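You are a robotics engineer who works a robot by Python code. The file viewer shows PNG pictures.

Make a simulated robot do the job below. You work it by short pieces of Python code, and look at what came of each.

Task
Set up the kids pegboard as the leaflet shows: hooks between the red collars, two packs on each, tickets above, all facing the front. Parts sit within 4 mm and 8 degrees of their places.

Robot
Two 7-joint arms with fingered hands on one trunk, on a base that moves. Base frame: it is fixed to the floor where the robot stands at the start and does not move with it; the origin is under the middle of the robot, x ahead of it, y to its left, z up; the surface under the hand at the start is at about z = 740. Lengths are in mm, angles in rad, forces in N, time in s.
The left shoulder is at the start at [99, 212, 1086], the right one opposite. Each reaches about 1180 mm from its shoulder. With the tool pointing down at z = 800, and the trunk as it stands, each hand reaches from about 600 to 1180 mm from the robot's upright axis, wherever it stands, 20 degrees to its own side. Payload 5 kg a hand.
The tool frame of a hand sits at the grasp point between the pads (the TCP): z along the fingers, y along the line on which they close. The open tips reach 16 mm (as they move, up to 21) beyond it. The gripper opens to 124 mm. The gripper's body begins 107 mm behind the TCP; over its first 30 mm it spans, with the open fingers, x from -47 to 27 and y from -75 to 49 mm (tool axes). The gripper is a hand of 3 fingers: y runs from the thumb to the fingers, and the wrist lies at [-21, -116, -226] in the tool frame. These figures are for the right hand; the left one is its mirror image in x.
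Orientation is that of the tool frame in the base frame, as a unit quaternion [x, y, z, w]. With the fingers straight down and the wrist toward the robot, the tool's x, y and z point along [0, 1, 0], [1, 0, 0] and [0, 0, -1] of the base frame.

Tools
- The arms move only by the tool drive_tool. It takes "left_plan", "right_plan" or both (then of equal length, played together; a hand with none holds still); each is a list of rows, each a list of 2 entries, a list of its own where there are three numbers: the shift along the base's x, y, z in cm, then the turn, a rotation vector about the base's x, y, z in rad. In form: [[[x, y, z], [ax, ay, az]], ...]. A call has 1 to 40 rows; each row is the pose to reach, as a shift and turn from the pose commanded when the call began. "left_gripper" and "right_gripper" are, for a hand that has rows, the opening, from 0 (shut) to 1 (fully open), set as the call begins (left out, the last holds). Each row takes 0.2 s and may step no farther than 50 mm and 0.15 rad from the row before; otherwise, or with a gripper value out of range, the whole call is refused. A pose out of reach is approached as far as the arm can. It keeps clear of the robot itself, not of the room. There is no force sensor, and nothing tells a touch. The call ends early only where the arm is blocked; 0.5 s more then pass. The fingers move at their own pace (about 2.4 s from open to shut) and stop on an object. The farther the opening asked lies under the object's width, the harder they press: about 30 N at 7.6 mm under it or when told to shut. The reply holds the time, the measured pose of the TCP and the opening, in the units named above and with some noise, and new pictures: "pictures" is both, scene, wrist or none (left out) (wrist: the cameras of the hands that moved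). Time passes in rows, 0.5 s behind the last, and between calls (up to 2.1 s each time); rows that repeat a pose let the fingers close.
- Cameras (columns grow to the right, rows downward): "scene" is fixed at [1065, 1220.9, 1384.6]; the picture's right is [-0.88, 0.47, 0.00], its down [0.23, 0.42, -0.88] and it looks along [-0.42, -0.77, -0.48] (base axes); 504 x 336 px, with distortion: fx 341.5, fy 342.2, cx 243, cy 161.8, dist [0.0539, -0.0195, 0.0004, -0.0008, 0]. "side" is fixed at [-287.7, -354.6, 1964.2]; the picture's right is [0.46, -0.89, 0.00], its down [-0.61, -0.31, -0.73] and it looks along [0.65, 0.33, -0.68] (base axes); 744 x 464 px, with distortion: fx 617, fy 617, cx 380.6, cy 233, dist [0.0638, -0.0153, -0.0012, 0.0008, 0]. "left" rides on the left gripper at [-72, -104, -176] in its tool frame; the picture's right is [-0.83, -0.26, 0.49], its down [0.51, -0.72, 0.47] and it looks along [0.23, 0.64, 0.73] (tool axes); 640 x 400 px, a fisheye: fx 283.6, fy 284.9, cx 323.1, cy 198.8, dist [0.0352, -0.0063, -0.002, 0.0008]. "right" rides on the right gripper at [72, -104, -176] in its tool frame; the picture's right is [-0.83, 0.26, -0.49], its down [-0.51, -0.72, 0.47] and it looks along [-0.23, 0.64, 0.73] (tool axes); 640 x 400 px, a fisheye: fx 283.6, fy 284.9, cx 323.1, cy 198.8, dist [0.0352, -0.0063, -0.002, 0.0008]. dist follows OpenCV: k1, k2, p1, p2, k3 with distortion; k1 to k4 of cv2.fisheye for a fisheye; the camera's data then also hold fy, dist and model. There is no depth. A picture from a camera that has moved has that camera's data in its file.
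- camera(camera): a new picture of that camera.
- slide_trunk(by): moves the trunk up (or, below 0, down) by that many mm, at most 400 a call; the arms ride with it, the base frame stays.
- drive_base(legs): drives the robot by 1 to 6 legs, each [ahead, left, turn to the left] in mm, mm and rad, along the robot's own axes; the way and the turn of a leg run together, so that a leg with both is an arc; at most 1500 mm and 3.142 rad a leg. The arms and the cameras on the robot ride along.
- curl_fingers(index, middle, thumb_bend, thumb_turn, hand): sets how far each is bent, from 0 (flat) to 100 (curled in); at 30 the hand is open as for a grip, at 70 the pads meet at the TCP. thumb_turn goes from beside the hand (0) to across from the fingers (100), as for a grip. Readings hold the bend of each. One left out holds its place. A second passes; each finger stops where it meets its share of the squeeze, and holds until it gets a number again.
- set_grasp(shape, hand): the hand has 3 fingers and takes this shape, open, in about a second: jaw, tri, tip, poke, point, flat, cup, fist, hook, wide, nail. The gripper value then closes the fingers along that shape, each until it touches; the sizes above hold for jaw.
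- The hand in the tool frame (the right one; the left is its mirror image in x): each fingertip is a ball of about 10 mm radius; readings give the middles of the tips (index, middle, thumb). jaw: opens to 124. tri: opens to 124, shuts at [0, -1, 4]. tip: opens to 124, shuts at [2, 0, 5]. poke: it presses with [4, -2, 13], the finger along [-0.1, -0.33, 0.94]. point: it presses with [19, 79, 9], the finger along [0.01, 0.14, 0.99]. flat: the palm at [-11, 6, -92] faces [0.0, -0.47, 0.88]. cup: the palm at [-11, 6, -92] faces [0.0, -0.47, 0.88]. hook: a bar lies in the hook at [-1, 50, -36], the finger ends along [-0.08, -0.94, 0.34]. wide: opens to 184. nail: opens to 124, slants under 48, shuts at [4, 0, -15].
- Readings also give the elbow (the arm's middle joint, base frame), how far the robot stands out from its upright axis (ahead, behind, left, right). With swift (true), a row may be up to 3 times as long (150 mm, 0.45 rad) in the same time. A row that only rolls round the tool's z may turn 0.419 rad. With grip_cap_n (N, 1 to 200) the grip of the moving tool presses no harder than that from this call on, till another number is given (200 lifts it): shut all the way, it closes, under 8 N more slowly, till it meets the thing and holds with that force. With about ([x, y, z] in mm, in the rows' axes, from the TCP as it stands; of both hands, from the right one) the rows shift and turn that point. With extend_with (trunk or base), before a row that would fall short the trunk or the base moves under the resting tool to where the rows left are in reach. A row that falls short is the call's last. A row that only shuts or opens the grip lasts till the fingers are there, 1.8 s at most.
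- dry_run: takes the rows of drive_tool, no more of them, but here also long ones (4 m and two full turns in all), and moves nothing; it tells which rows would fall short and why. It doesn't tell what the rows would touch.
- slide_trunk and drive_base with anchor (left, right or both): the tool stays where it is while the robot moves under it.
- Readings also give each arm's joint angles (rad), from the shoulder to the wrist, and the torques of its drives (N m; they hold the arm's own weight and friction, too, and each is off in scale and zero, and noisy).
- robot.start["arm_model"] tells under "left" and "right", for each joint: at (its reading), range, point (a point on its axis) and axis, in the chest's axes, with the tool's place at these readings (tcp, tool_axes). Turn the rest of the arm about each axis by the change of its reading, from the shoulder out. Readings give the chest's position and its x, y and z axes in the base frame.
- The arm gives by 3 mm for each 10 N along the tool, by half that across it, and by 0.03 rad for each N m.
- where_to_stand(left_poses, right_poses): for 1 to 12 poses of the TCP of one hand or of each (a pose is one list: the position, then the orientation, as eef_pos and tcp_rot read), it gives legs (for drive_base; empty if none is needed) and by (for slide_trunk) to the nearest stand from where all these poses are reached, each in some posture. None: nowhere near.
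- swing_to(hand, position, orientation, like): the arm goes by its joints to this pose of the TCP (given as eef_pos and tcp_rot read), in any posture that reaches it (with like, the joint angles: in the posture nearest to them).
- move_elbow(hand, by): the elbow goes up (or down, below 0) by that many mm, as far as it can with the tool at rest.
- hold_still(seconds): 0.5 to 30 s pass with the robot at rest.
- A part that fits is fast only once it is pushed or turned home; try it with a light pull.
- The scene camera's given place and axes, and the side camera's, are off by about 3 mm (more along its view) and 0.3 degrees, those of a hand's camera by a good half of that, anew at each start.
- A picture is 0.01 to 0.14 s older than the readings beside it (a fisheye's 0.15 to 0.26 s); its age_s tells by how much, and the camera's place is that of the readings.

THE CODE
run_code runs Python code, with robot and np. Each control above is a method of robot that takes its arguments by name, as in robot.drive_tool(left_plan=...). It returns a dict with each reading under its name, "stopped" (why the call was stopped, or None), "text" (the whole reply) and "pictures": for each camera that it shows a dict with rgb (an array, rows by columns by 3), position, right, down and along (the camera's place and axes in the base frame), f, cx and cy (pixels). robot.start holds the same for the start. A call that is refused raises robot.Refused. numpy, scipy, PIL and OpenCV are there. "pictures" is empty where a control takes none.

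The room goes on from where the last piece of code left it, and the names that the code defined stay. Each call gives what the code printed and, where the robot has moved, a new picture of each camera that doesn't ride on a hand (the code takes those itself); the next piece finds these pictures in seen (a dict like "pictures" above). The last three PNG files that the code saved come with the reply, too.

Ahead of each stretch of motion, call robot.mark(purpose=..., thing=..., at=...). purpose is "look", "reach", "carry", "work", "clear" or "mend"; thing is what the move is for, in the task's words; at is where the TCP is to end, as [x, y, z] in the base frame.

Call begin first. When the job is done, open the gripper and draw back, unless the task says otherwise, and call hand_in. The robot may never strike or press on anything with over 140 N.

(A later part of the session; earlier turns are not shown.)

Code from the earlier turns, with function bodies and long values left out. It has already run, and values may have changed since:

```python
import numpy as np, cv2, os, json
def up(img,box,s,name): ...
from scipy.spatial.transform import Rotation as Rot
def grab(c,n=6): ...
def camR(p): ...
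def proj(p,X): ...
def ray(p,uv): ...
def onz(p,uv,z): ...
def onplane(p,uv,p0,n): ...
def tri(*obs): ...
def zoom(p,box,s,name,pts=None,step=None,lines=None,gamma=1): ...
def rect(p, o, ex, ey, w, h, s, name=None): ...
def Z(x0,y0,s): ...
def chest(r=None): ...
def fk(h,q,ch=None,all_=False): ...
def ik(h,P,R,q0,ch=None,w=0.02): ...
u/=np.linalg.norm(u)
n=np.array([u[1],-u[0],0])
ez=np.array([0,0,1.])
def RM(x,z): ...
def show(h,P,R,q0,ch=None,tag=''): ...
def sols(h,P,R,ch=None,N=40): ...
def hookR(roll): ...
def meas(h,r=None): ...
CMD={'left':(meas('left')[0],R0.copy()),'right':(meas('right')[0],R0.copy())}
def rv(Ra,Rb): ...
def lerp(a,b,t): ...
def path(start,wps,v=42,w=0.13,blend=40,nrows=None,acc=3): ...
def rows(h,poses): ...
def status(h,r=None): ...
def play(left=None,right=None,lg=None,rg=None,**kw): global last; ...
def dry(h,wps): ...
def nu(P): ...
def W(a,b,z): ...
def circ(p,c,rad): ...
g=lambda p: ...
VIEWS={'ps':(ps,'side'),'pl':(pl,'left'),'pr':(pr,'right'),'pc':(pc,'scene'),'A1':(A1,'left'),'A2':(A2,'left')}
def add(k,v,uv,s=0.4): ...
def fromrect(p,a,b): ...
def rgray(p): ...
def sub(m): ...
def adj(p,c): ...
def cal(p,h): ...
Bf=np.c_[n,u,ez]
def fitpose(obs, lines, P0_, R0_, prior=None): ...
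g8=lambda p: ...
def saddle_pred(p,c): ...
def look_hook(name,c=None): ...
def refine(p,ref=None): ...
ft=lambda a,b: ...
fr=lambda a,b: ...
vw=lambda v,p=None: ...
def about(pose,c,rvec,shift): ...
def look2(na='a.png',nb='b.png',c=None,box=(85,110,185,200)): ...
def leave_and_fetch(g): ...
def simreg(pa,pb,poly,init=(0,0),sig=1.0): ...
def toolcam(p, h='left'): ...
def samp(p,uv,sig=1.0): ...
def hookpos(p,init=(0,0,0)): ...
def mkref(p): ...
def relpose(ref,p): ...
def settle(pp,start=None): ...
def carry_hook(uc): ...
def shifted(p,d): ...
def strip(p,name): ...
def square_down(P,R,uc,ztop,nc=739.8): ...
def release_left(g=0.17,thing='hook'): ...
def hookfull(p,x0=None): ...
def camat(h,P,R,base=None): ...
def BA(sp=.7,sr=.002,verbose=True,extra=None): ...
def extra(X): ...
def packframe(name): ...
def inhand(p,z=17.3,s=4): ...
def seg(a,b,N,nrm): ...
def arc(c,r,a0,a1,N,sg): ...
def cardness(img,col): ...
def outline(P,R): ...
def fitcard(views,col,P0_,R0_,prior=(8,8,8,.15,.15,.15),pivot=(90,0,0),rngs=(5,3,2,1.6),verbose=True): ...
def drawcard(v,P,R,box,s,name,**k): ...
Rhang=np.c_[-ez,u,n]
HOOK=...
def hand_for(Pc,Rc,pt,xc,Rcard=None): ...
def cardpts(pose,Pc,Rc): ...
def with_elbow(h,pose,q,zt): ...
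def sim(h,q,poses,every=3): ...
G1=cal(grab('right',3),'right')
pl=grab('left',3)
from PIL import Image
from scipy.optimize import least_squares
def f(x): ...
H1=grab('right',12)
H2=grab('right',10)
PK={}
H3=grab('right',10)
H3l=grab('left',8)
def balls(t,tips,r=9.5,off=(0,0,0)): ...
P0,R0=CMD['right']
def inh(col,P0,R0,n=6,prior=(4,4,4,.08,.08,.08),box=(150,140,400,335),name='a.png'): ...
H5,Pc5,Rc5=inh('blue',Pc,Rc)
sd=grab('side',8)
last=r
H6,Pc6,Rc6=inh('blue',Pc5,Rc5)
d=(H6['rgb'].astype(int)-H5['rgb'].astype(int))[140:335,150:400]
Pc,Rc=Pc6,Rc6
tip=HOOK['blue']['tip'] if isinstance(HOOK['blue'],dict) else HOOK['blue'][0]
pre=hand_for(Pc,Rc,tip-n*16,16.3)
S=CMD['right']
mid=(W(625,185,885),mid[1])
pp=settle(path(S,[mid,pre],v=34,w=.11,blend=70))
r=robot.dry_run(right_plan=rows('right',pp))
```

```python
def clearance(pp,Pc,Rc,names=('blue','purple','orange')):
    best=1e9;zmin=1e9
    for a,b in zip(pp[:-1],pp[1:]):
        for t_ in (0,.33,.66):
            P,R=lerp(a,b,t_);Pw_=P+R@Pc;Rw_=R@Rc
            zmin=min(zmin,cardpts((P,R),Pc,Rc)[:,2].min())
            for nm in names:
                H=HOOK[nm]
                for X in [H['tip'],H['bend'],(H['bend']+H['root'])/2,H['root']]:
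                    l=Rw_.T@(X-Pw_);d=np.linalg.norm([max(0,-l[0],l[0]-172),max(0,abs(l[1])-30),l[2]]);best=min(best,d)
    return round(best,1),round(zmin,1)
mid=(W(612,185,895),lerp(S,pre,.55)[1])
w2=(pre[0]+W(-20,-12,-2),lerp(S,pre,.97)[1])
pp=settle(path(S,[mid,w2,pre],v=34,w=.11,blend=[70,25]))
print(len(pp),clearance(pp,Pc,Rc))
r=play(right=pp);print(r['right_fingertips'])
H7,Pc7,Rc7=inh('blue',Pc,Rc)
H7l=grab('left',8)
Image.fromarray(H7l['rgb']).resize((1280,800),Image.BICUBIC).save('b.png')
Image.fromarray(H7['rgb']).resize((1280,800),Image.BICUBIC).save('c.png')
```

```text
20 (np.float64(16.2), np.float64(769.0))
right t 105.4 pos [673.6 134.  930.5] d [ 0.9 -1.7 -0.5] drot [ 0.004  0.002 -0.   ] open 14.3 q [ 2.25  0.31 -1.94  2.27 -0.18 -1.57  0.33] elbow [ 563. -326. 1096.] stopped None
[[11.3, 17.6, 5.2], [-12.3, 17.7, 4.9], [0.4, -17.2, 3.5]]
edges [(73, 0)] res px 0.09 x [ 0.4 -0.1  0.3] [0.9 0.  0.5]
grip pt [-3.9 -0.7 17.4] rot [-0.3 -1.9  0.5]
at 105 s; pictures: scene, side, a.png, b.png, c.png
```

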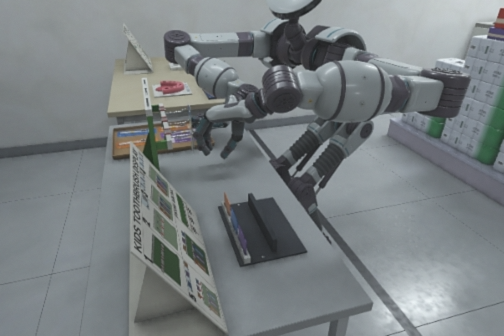

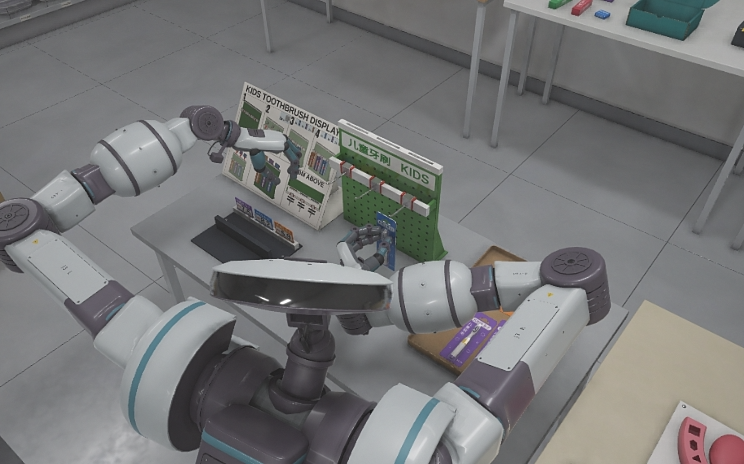

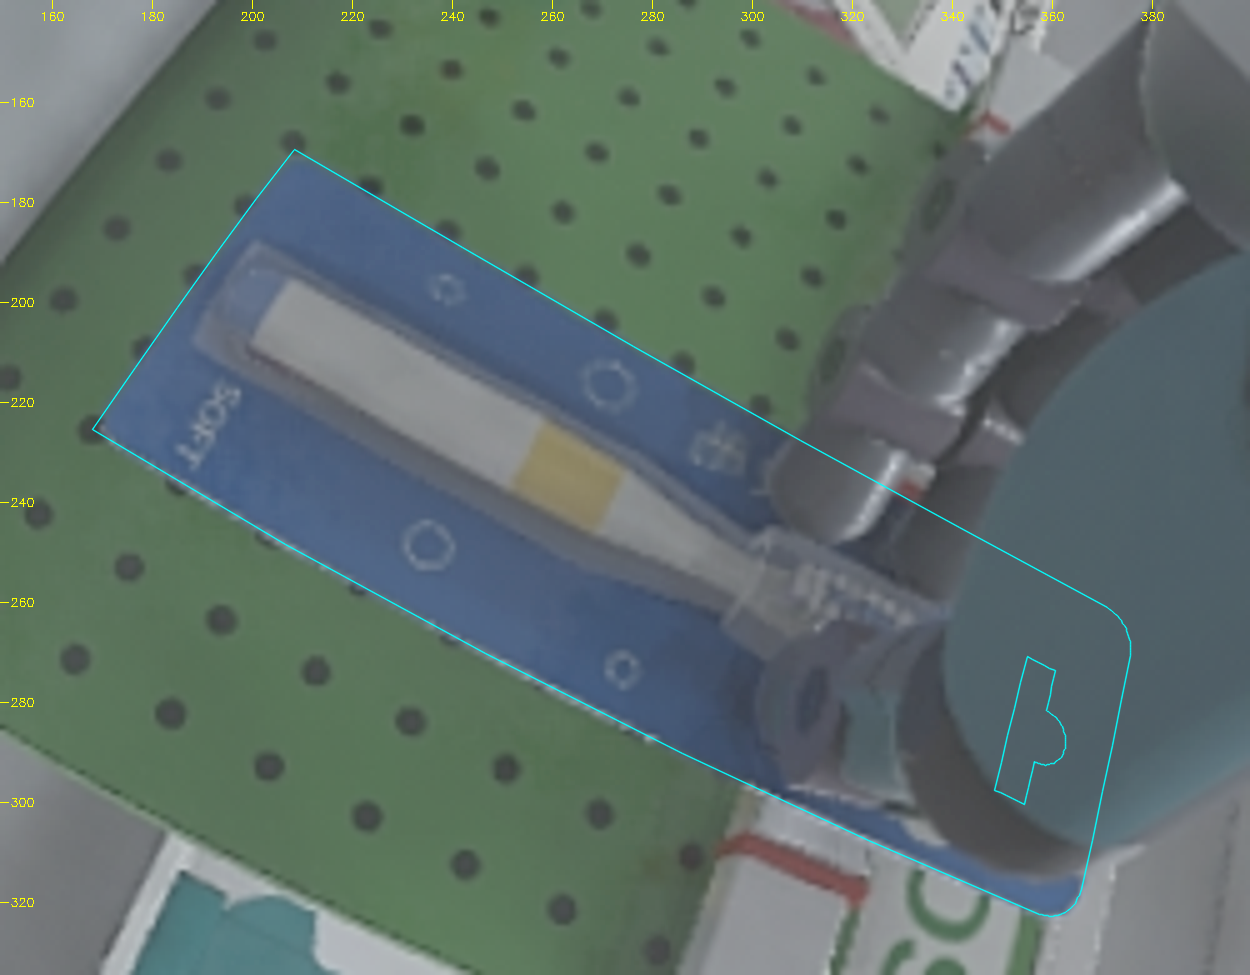

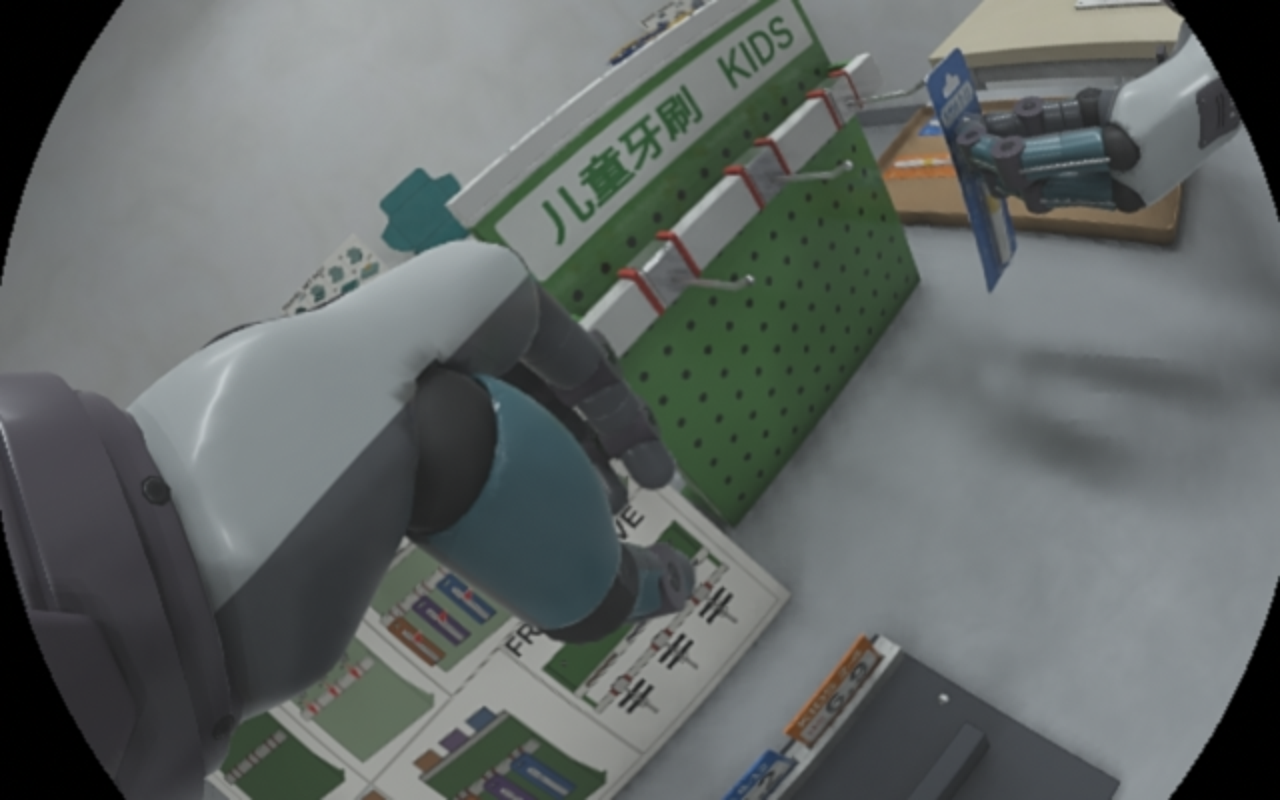

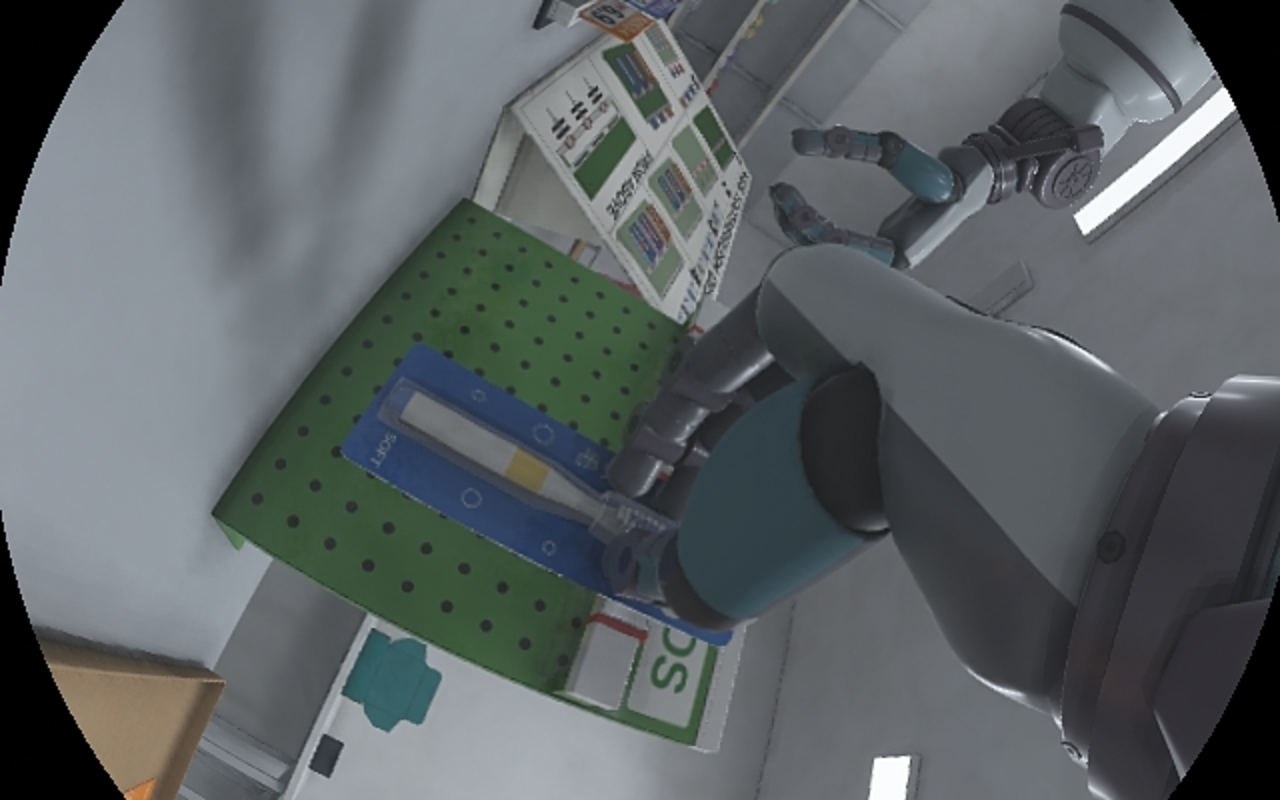

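```python
def hookl(v): return [proj(v,np.array([HOOK[k]['tip'],HOOK[k]['bend'],HOOK[k]['root']])) for k in HOOK]
v0=vw('E1',H3l);v7=vw('E1',H7l)
Ph,Rh=meas('right');Pw7=Ph+Rh@Pc7;Rw7=Rh@Rc7
print('hole (read)',nu(Pw7+Rw7[:,0]*16.3))
zoom(v0,(360,20,500,150),8,'a.png',pts=proj(v0,np.array([HOOK[k]['tip'] for k in HOOK])))
zoom(v7,(420,15,520,85),12,'b.png',lines=[proj(v7,L) for L in outline(Pw7,Rw7)],pts=proj(v7,np.array([HOOK['blue']['tip']])))
sd=cal(grab('side',12),'side');zoom(sd,(360,185,425,270),12,'c.png',lines=[proj(sd,L) for L in outline(Pw7,Rw7)],pts=proj(sd,np.array([HOOK[k]['tip'] for k in HOOK])))
print(v0['position']-v7['position'],v0['along']-v7['along'],np.array(VIEWS['E1'][0]['position'])-H7l['position'])
```

```text
hole (read) [647.9 271.2 975. ]
[-0.00028345 -0.09967551  0.10020792] [1.79085475e-04 4.70616717e-05 2.16439492e-04] [-0.3  0.3 -0.1]
at 105 s; pictures: a.png, b.png, c.png
```

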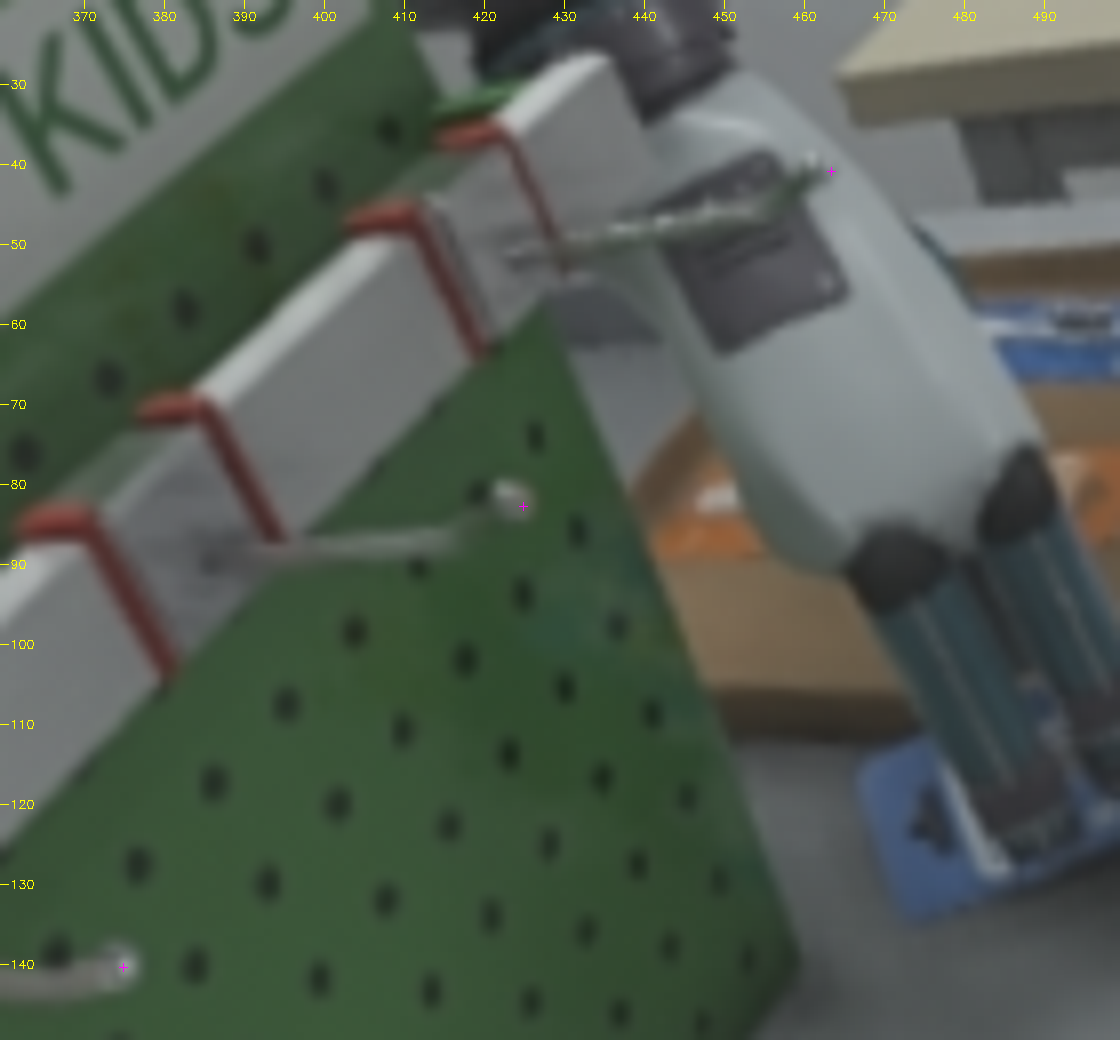

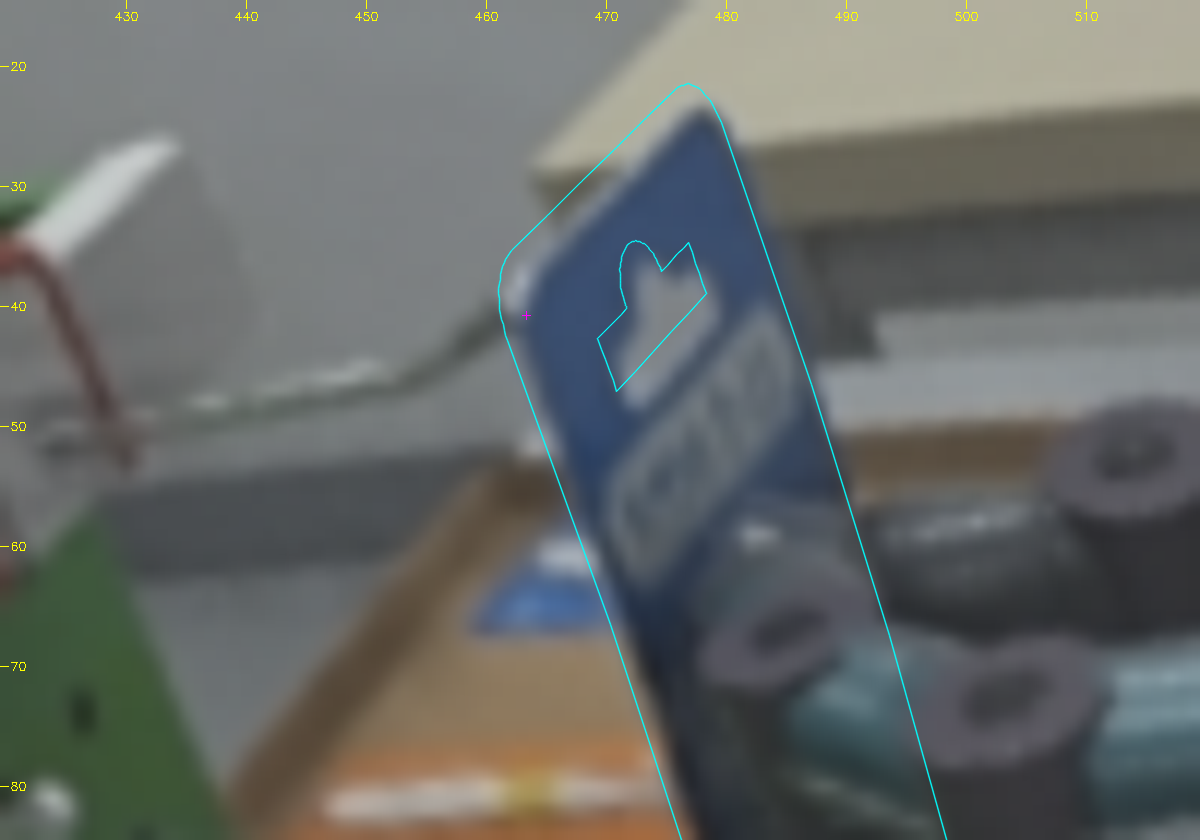

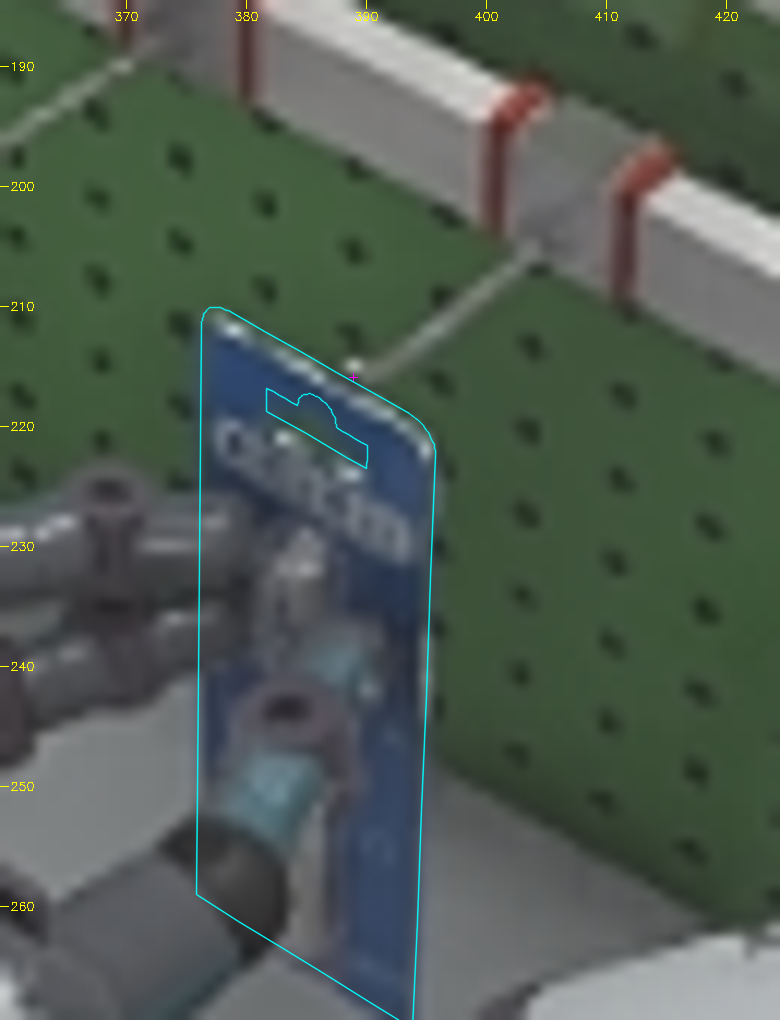

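```python
def rotcam(v,w):
    R=Rot.from_rotvec(w).as_matrix();q=dict(v)
    for k in ('right','down','along'): q[k]=R@np.array(v[k])
    return q
TIPS=np.array([HOOK[k]['tip'] for k in ('blue','purple','orange')])
obsT=np.array([(461.5,40.4),(423.3,82.1),(374.1,140.2)])
s=least_squares(lambda w:np.r_[(proj(rotcam(v0,w),TIPS)-obsT).ravel(),w*30],np.zeros(3));print(s.x,s.fun.round(2))
LV=rotcam(v0,s.x)
def lview(n_=8):
    q=dict(LV);q['rgb']=grab('left',n_)['rgb'];return q
v7=lview(12)
zoom(vw('E1',pl),(440,25,480,60),24,'c.png',pts=[obsT[0]],step=5)
for vs in ([v7],[v7,sd]):
    P,R=fitcard(vs,'blue',Pw7-ez*3,Rw7,prior=(4,4,4,.02,.02,.02),pivot=(57.5,0,0),rngs=(4,3,2,1.6))
    print('hole',nu(P+R[:,0]*16.3),'bottom',nu(P+R[:,0]*172))
Pw8,Rw8=P,R
zoom(v7,(420,15,530,155),8,'a.png',lines=[proj(v7,L) for L in outline(P,R)],pts=proj(v7,TIPS))
zoom(sd,(360,185,425,280),12,'b.png',lines=[proj(sd,L) for L in outline(P,R)],pts=proj(sd,TIPS))
```

```text
[ 0.00489986 -0.00126629 -0.00591893] [ 0.18 -0.28  0.06  0.18 -0.23  0.1   0.15 -0.04 -0.18]
edges [(63, 17)] res px 0.12 x [ 2.3 -3.6 -1. ] [ 0.5 -0.2 -0.3]
hole [646.7 267.9 969.6] bottom [646.7 269.  813.9]
edges [(62, 17), (76, 18)] res px 0.2 x [ 1.3 -1.7 -2. ] [ 0.1 -0.1 -0.2]
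hole [645.8 269.6 970.7] bottom [645.6 271.2 815. ]
at 105 s; pictures: c.png, a.png, b.png
```

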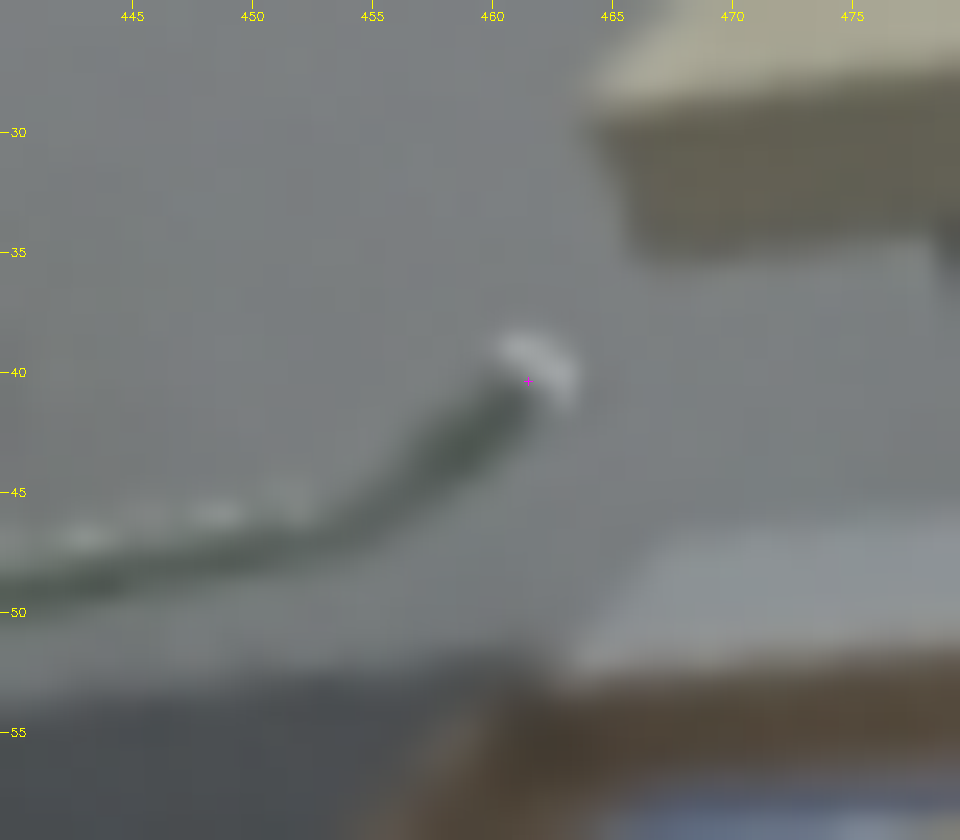

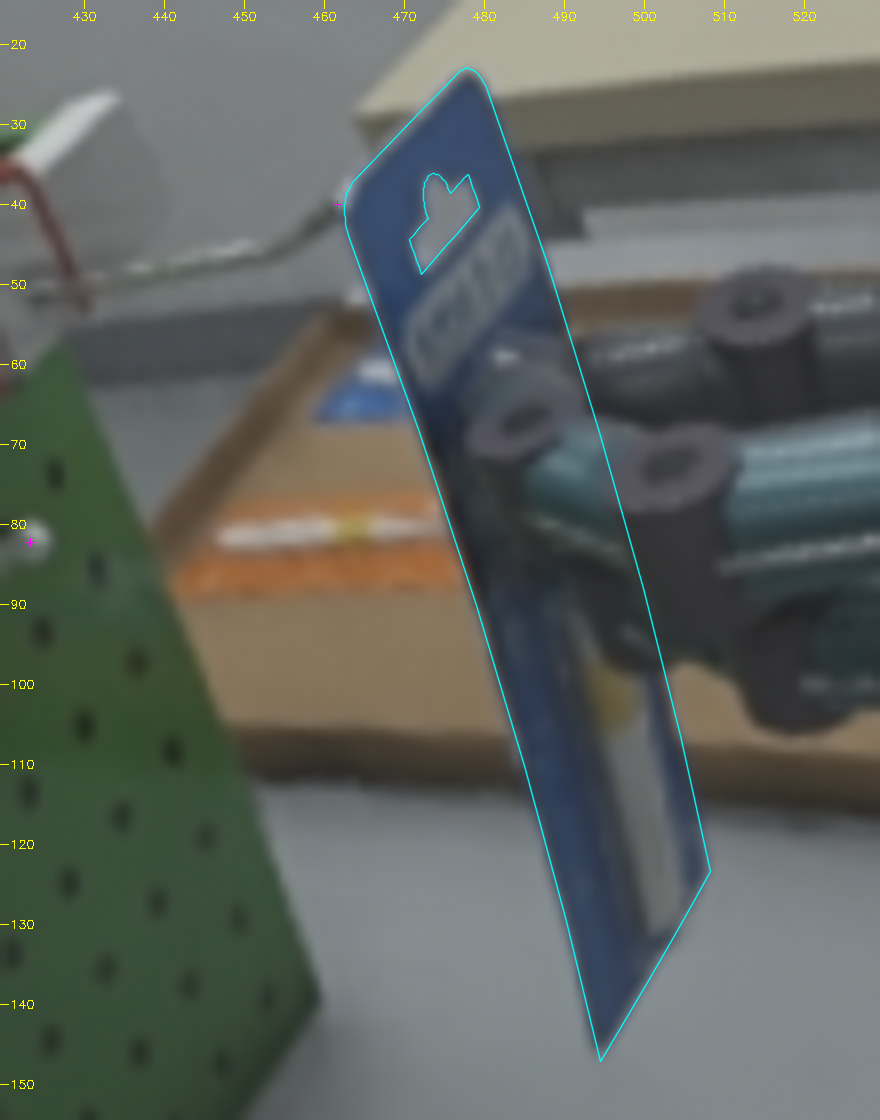

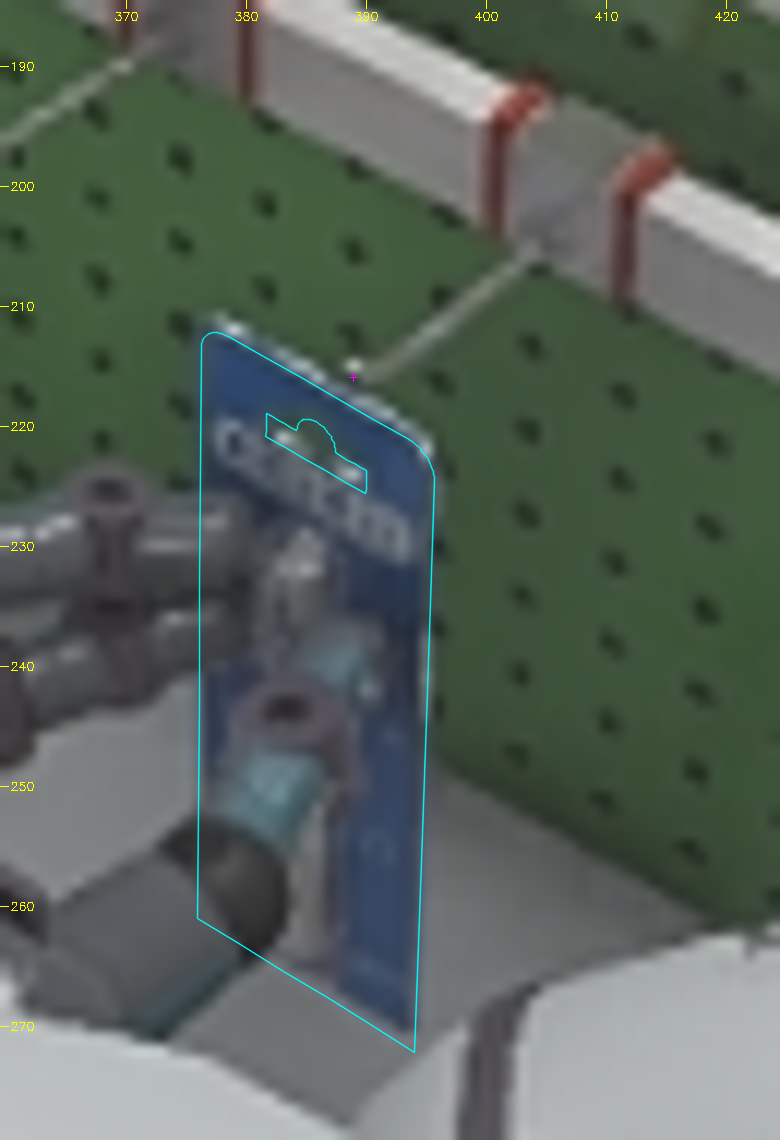

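```python
def cardw(col,P0,R0,side=True,box=(420,15,520,85),hk=None,s=12,prior=(3,3,3,.02,.02,.02),rngs=(3,2,1.6)):
    global vL,vS
    vL=lview(10);vS=cal(grab('side',10),'side')
    P,R=fitcard([vL,vS] if side else [vL],col,P0,R0,prior=prior,pivot=(57.5,0,0),rngs=rngs)
    print('hole',nu(P+R[:,0]*16.3),'bottom',nu(P+R[:,0]*172),'rot',np.degrees(Rot.from_matrix(Rhang.T@R).as_rotvec()).round(1))
    c=proj(vL,(P+R[:,0]*25)[None])[0];zoom(vL,(c[0]-55,c[1]-32,c[0]+45,c[1]+40),s,'a.png',lines=[proj(vL,L) for L in outline(P,R)],pts=proj(vL,TIPS),gamma=.7)
    c=proj(vS,(P+R[:,0]*25)[None])[0];zoom(vS,(c[0]-30,c[1]-30,c[0]+35,c[1]+55),12,'b.png',lines=[proj(vS,L) for L in outline(P,R)],pts=proj(vS,TIPS),gamma=.8)
    return P,R
def shift(d,n_=3,h='right',**kw):
    P,R=CMD[h];return play(**{h:settle(path(CMD[h],[(P+d,R)],nrows=n_),CMD[h])},**kw)
d=W(11,3,5);r=shift(d)
Pw8,Rw8=cardw('blue',Pw8+d,Rw8)
```

```text
right t 106.5 pos [684.3 134.4 936.7] d [ 0.2 -1.9  0.7] drot [ 0.004  0.002 -0.   ] open 14.3 q [ 2.26  0.32 -1.93  2.26 -0.17 -1.54  0.32] elbow [ 569. -328. 1101.] stopped None
edges [(66, 17), (84, 21)] res px 0.17 x [0.2 1.2 1. ] [-0.6 -0.3  0.3]
hole [657.6 273.7 975.4] bottom [658.4 275.9 819.7] rot [ 0.3 -0.3  0.8]
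at 107 s; pictures: scene, side, a.png, b.png
```

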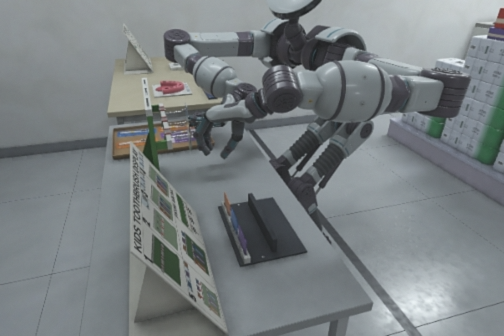

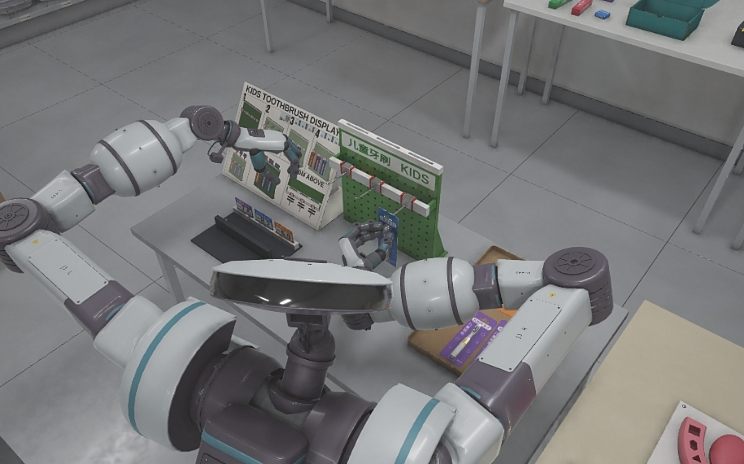

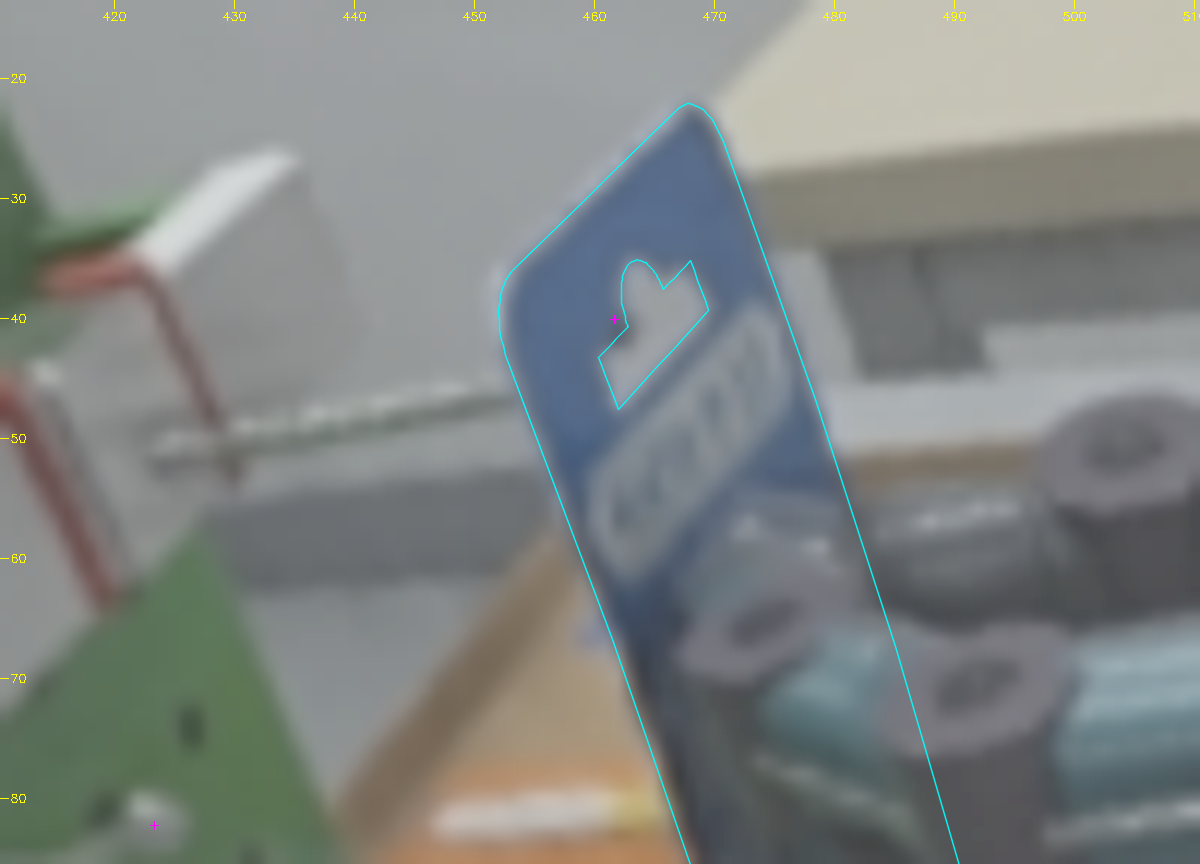

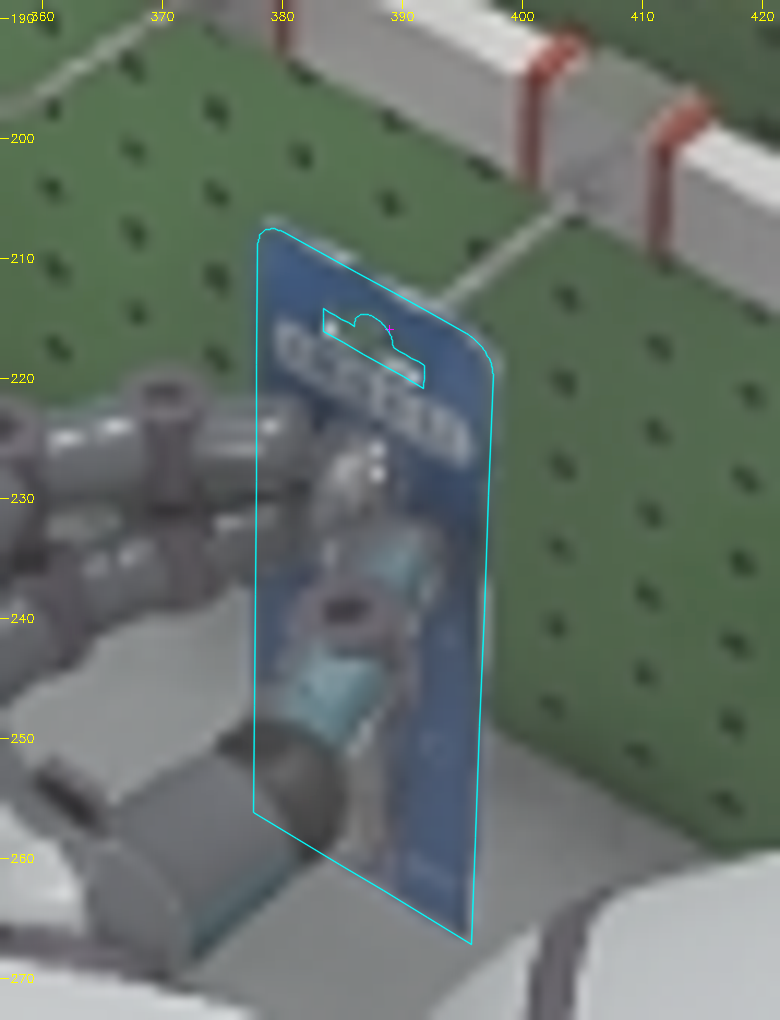

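```python
def rodpt(hk,nn):
    H=HOOK[hk];a,b,c=[nu(H[k]) for k in('tip','bend','root')]
    N_=[(H[k]@n) for k in('tip','bend','root')]
    return W(nn,np.interp(nn,N_,[H[k]@u for k in('tip','bend','root')]),np.interp(nn,N_,[H[k][2] for k in('tip','bend','root')]))
def thread(hk,hole,nf,drop=2.5,h='right'):
    P,R=CMD[h];nt=HOOK[hk]['tip']@n;nb=HOOK[hk]['bend']@n
    pts=[rodpt(hk,nt)-n*1.5,rodpt(hk,nt+3)+ez*.3,rodpt(hk,nt+8.5)-ez*.7,rodpt(hk,nb)-ez*1.0]
    k=max(2,int(np.ceil((nf-nb)/10)));ns=np.linspace(nb,nf,k+1)[1:]
    pts+=[rodpt(hk,x)-ez*1.3 for x in ns[:-1]]+[rodpt(hk,nf-2.5)-ez*1.5,rodpt(hk,nf)-ez*drop]
    return [(P+x-hole,R) for x in pts],pts[-1]
robot.mark(purpose='carry',thing='blue pack',at=[float(v) for v in W(699,274,922).round()])
hole=Pw8+Rw8[:,0]*16.3
pp,hf=thread('blue',hole,716.6)
r=play(right=pp);print(r['right_fingertips'])
Pw9,Rw9=cardw('blue',Pw8+hf-hole,Rw8)
H9,Pc9,Rc9=inh('blue',Pc7,Rc7,name='c.png')
```

```text
right t 108.7 pos [740.9 123.2 926. ] d [-1.  -1.1  0.2] drot [ 0.004  0.002 -0.   ] open 14.3 q [ 2.26  0.36 -1.95  2.15 -0.19 -1.39  0.35] elbow [ 557. -350. 1102.] stopped None
[[11.3, 17.6, 5.2], [-12.3, 17.7, 4.9], [0.4, -17.2, 3.5]]
edges [(67, 13), (81, 19)] res px 0.12 x [-0.7  0.4 -0.3] [ 0.2 -0.1 -0. ]
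hole [716.2 274.5 965.9] bottom [717.4 276.7 810.2] rot [ 0.5 -0.4  0.8]
edges [(77, 0)] res px 0.07 x [0.1 0.1 0.1] [ 0.  -0.1  0.1]
grip pt [-3.9 -0.6 17.5] rot [-0.3 -2.   0.6]
at 109 s; pictures: scene, side, a.png, b.png, c.png
```

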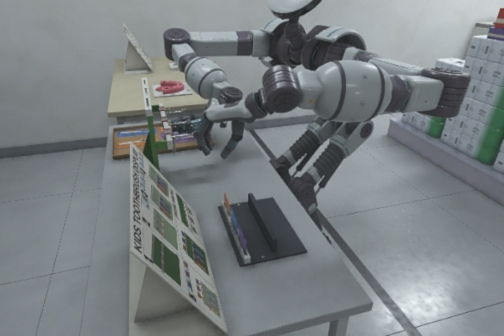

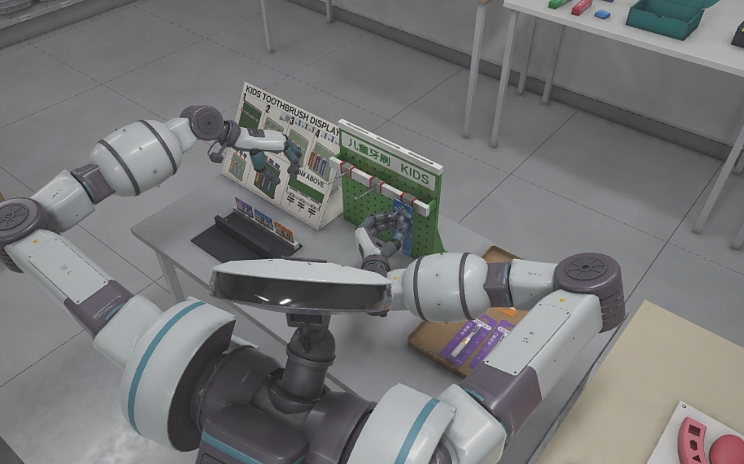

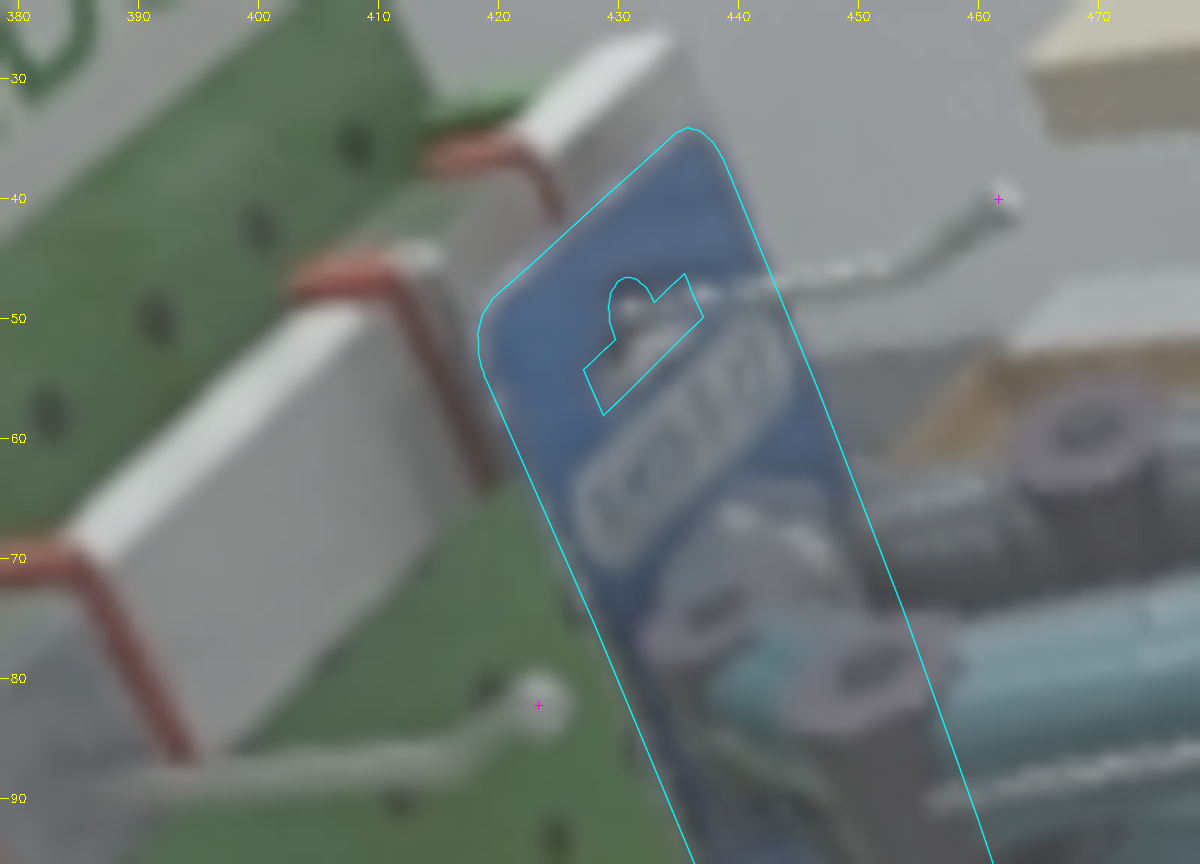

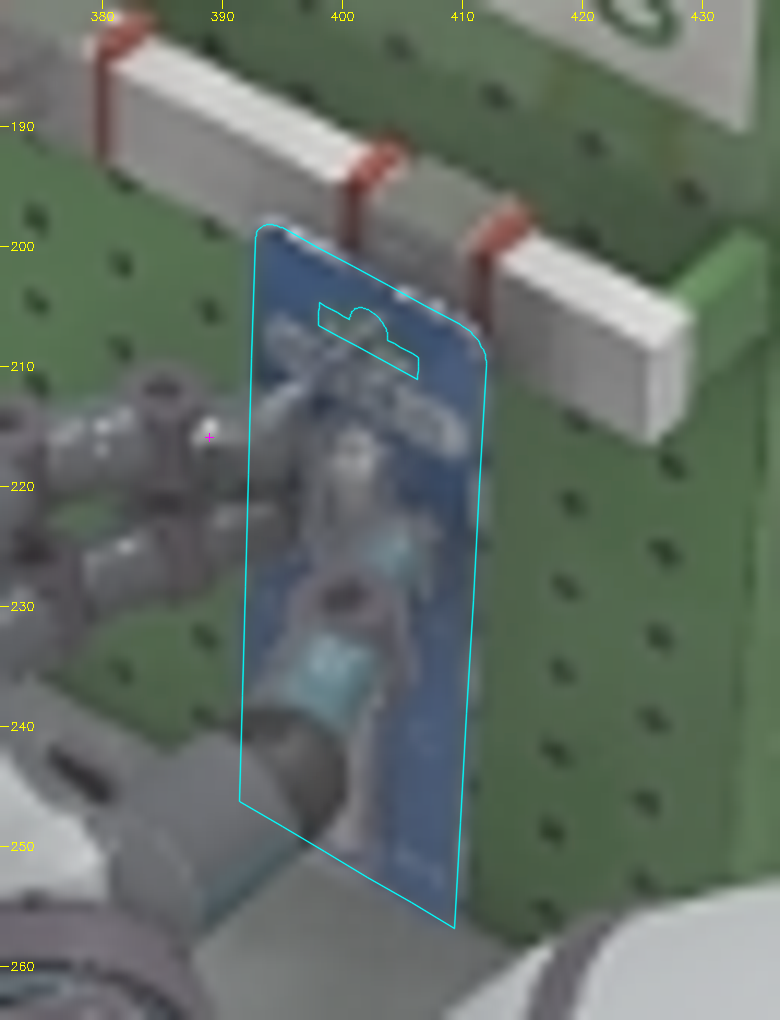

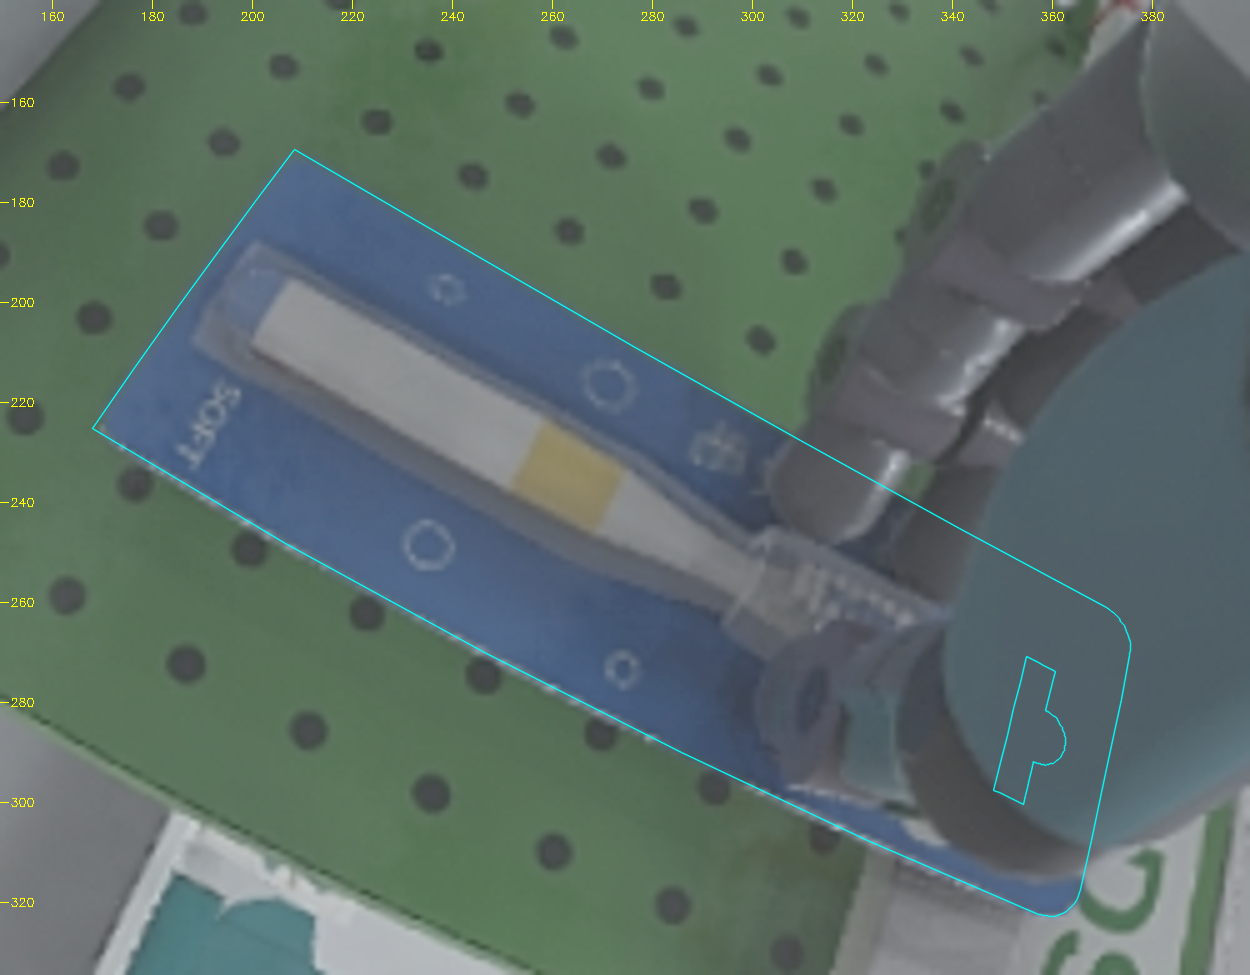

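```python
HS=[((13,22,5),11),((-12,22,5),11),((0,-22,3),12),((13,40,-18),13),((-12,40,-18),13),((13,58,-45),14),((-18,60,-45),14),((13,55,-88),17),((-18,58,-88),17),((-5,15,-120),34),((-10,-35,-150),36),((0,-45,-25),17),((0,-50,-55),20),((0,-35,-85),24),((-15,-80,-190),36),((-21,-116,-226),55),((72,-104,-176),24),((80,-118,-195),24)]
OB={'board':((775,793),(212,537),(740,1078)),'foot':((770,850),(205,540),(740,790)),'rail':((730,777),(205,540),(957,987)),'table':((358,950),(-243,1100),(700,740)),'leaf':((690,860),(555,900),(740,800)),'leaf2':((745,860),(555,900),(800,900)),'leaf3':((795,900),(555,900),(900,1040)),'rack':((505,606),(555,800),(740,805))}
for k in HOOK: uu=HOOK[k]['tip']@u;OB['hook '+k]=((659,731),(uu-4,uu+4),(964,979))
OB['packs blue']=((700,722),(243,305),(805,980))
def hclear(h,pp,skip=(),arm=True,q0=None):
    sx=1 if h=='right' else -1;res={};q=np.array(last[h+'_joint angles']) if q0 is None else q0
    for i,(P,R) in enumerate(pp):
        S_=[(P+R@(np.array(c,float)*[sx,1,1]),r_,'hand') for c,r_ in HS]
        if arm:
            q,e,ea=ik(h,P,R,q);J=fk(h,q,all_=True)[2];S_+=[(J[3]+(J[5]-J[3])*t_,r_,'arm') for t_,r_ in((0,65),(.25,55),(.45,78),(.6,78),(.8,50))]
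        for X,r_,tg in S_:
            x=Bf.T@X
            for k,b in OB.items():
                if k in skip: continue
                b=np.array(b);d=np.linalg.norm(np.maximum(0,np.maximum(b[:,0]-x,x-b[:,1])))-r_
                if d<res.get(k,(1e9,))[0]: res[k]=(round(float(d)),i,tg)
    return {k:v for k,v in res.items() if v[0]<40},q
ROLL=-0.03
def pickpose(P,R,hgt):
    R=RM((R[:,0]*[1,1,0])/np.linalg.norm(R[:2,0]),-ez);g=P+R[:,0]*57.5;g[2]=744.0
    Rh=R@Rot.from_rotvec([ROLL,0,0]).as_matrix();return (g-Rh@np.array([0.7,0,16.6])+ez*hgt,Rh)
P,R=PK['pur']
vs=[cal(H1,'right'),cal(H2,'right'),cal(H3,'right'),cal(G1,'right')]
for v in vs:
    P_,R_=fitcard([v],'purple',np.r_[P[:2],744.],RM(-n,-ez),prior=(8,8,.3,.003,.003,.15),rngs=(8,5,3,2,1.6),verbose=False);print(nu(P_),nu(P_+R_[:,0]*172))
PK['pur']=(W(731,19.5,744),RM(-n,-ez))
S=(CMD['right'][0]+W(-.4,-.3,-3),CMD['right'][1])
pre=pickpose(*PK['pur'],20)
w1=(S[0]+W(-62,-5,-6),S[1]);w2=(W(640,90,845),lerp(S,pre,.72)[1])
pp=settle(path(S,[w1,w2,pre],v=42,w=.13,blend=[35,70]));print(len(pp))
print(hclear('right',pp))
```

```text
[728.7  18.2 743.8] [556.7  17.8 743.8]
[730.1  10.9 742.9] [558.1  11.  743.2]
[729.   18.8 743.6] [557.   18.9 744.3]
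[729.3  11.4 748.1] [557.3  13.2 748.1]
17
({'rail': (34, 0, 'hand'), 'table': (25, 16, 'hand'), 'hook purple': (34, 0, 'hand'), 'hook blue': (26, 0, 'hand'), 'packs blue': (-2, 0, 'hand')}, array([ 2.24898952,  0.98428617, -1.81995351,  1.9763549 ,  1.84444072,
       -0.75365235, -0.53519085]))
at 109 s; pictures: none, as the robot has not moved
```

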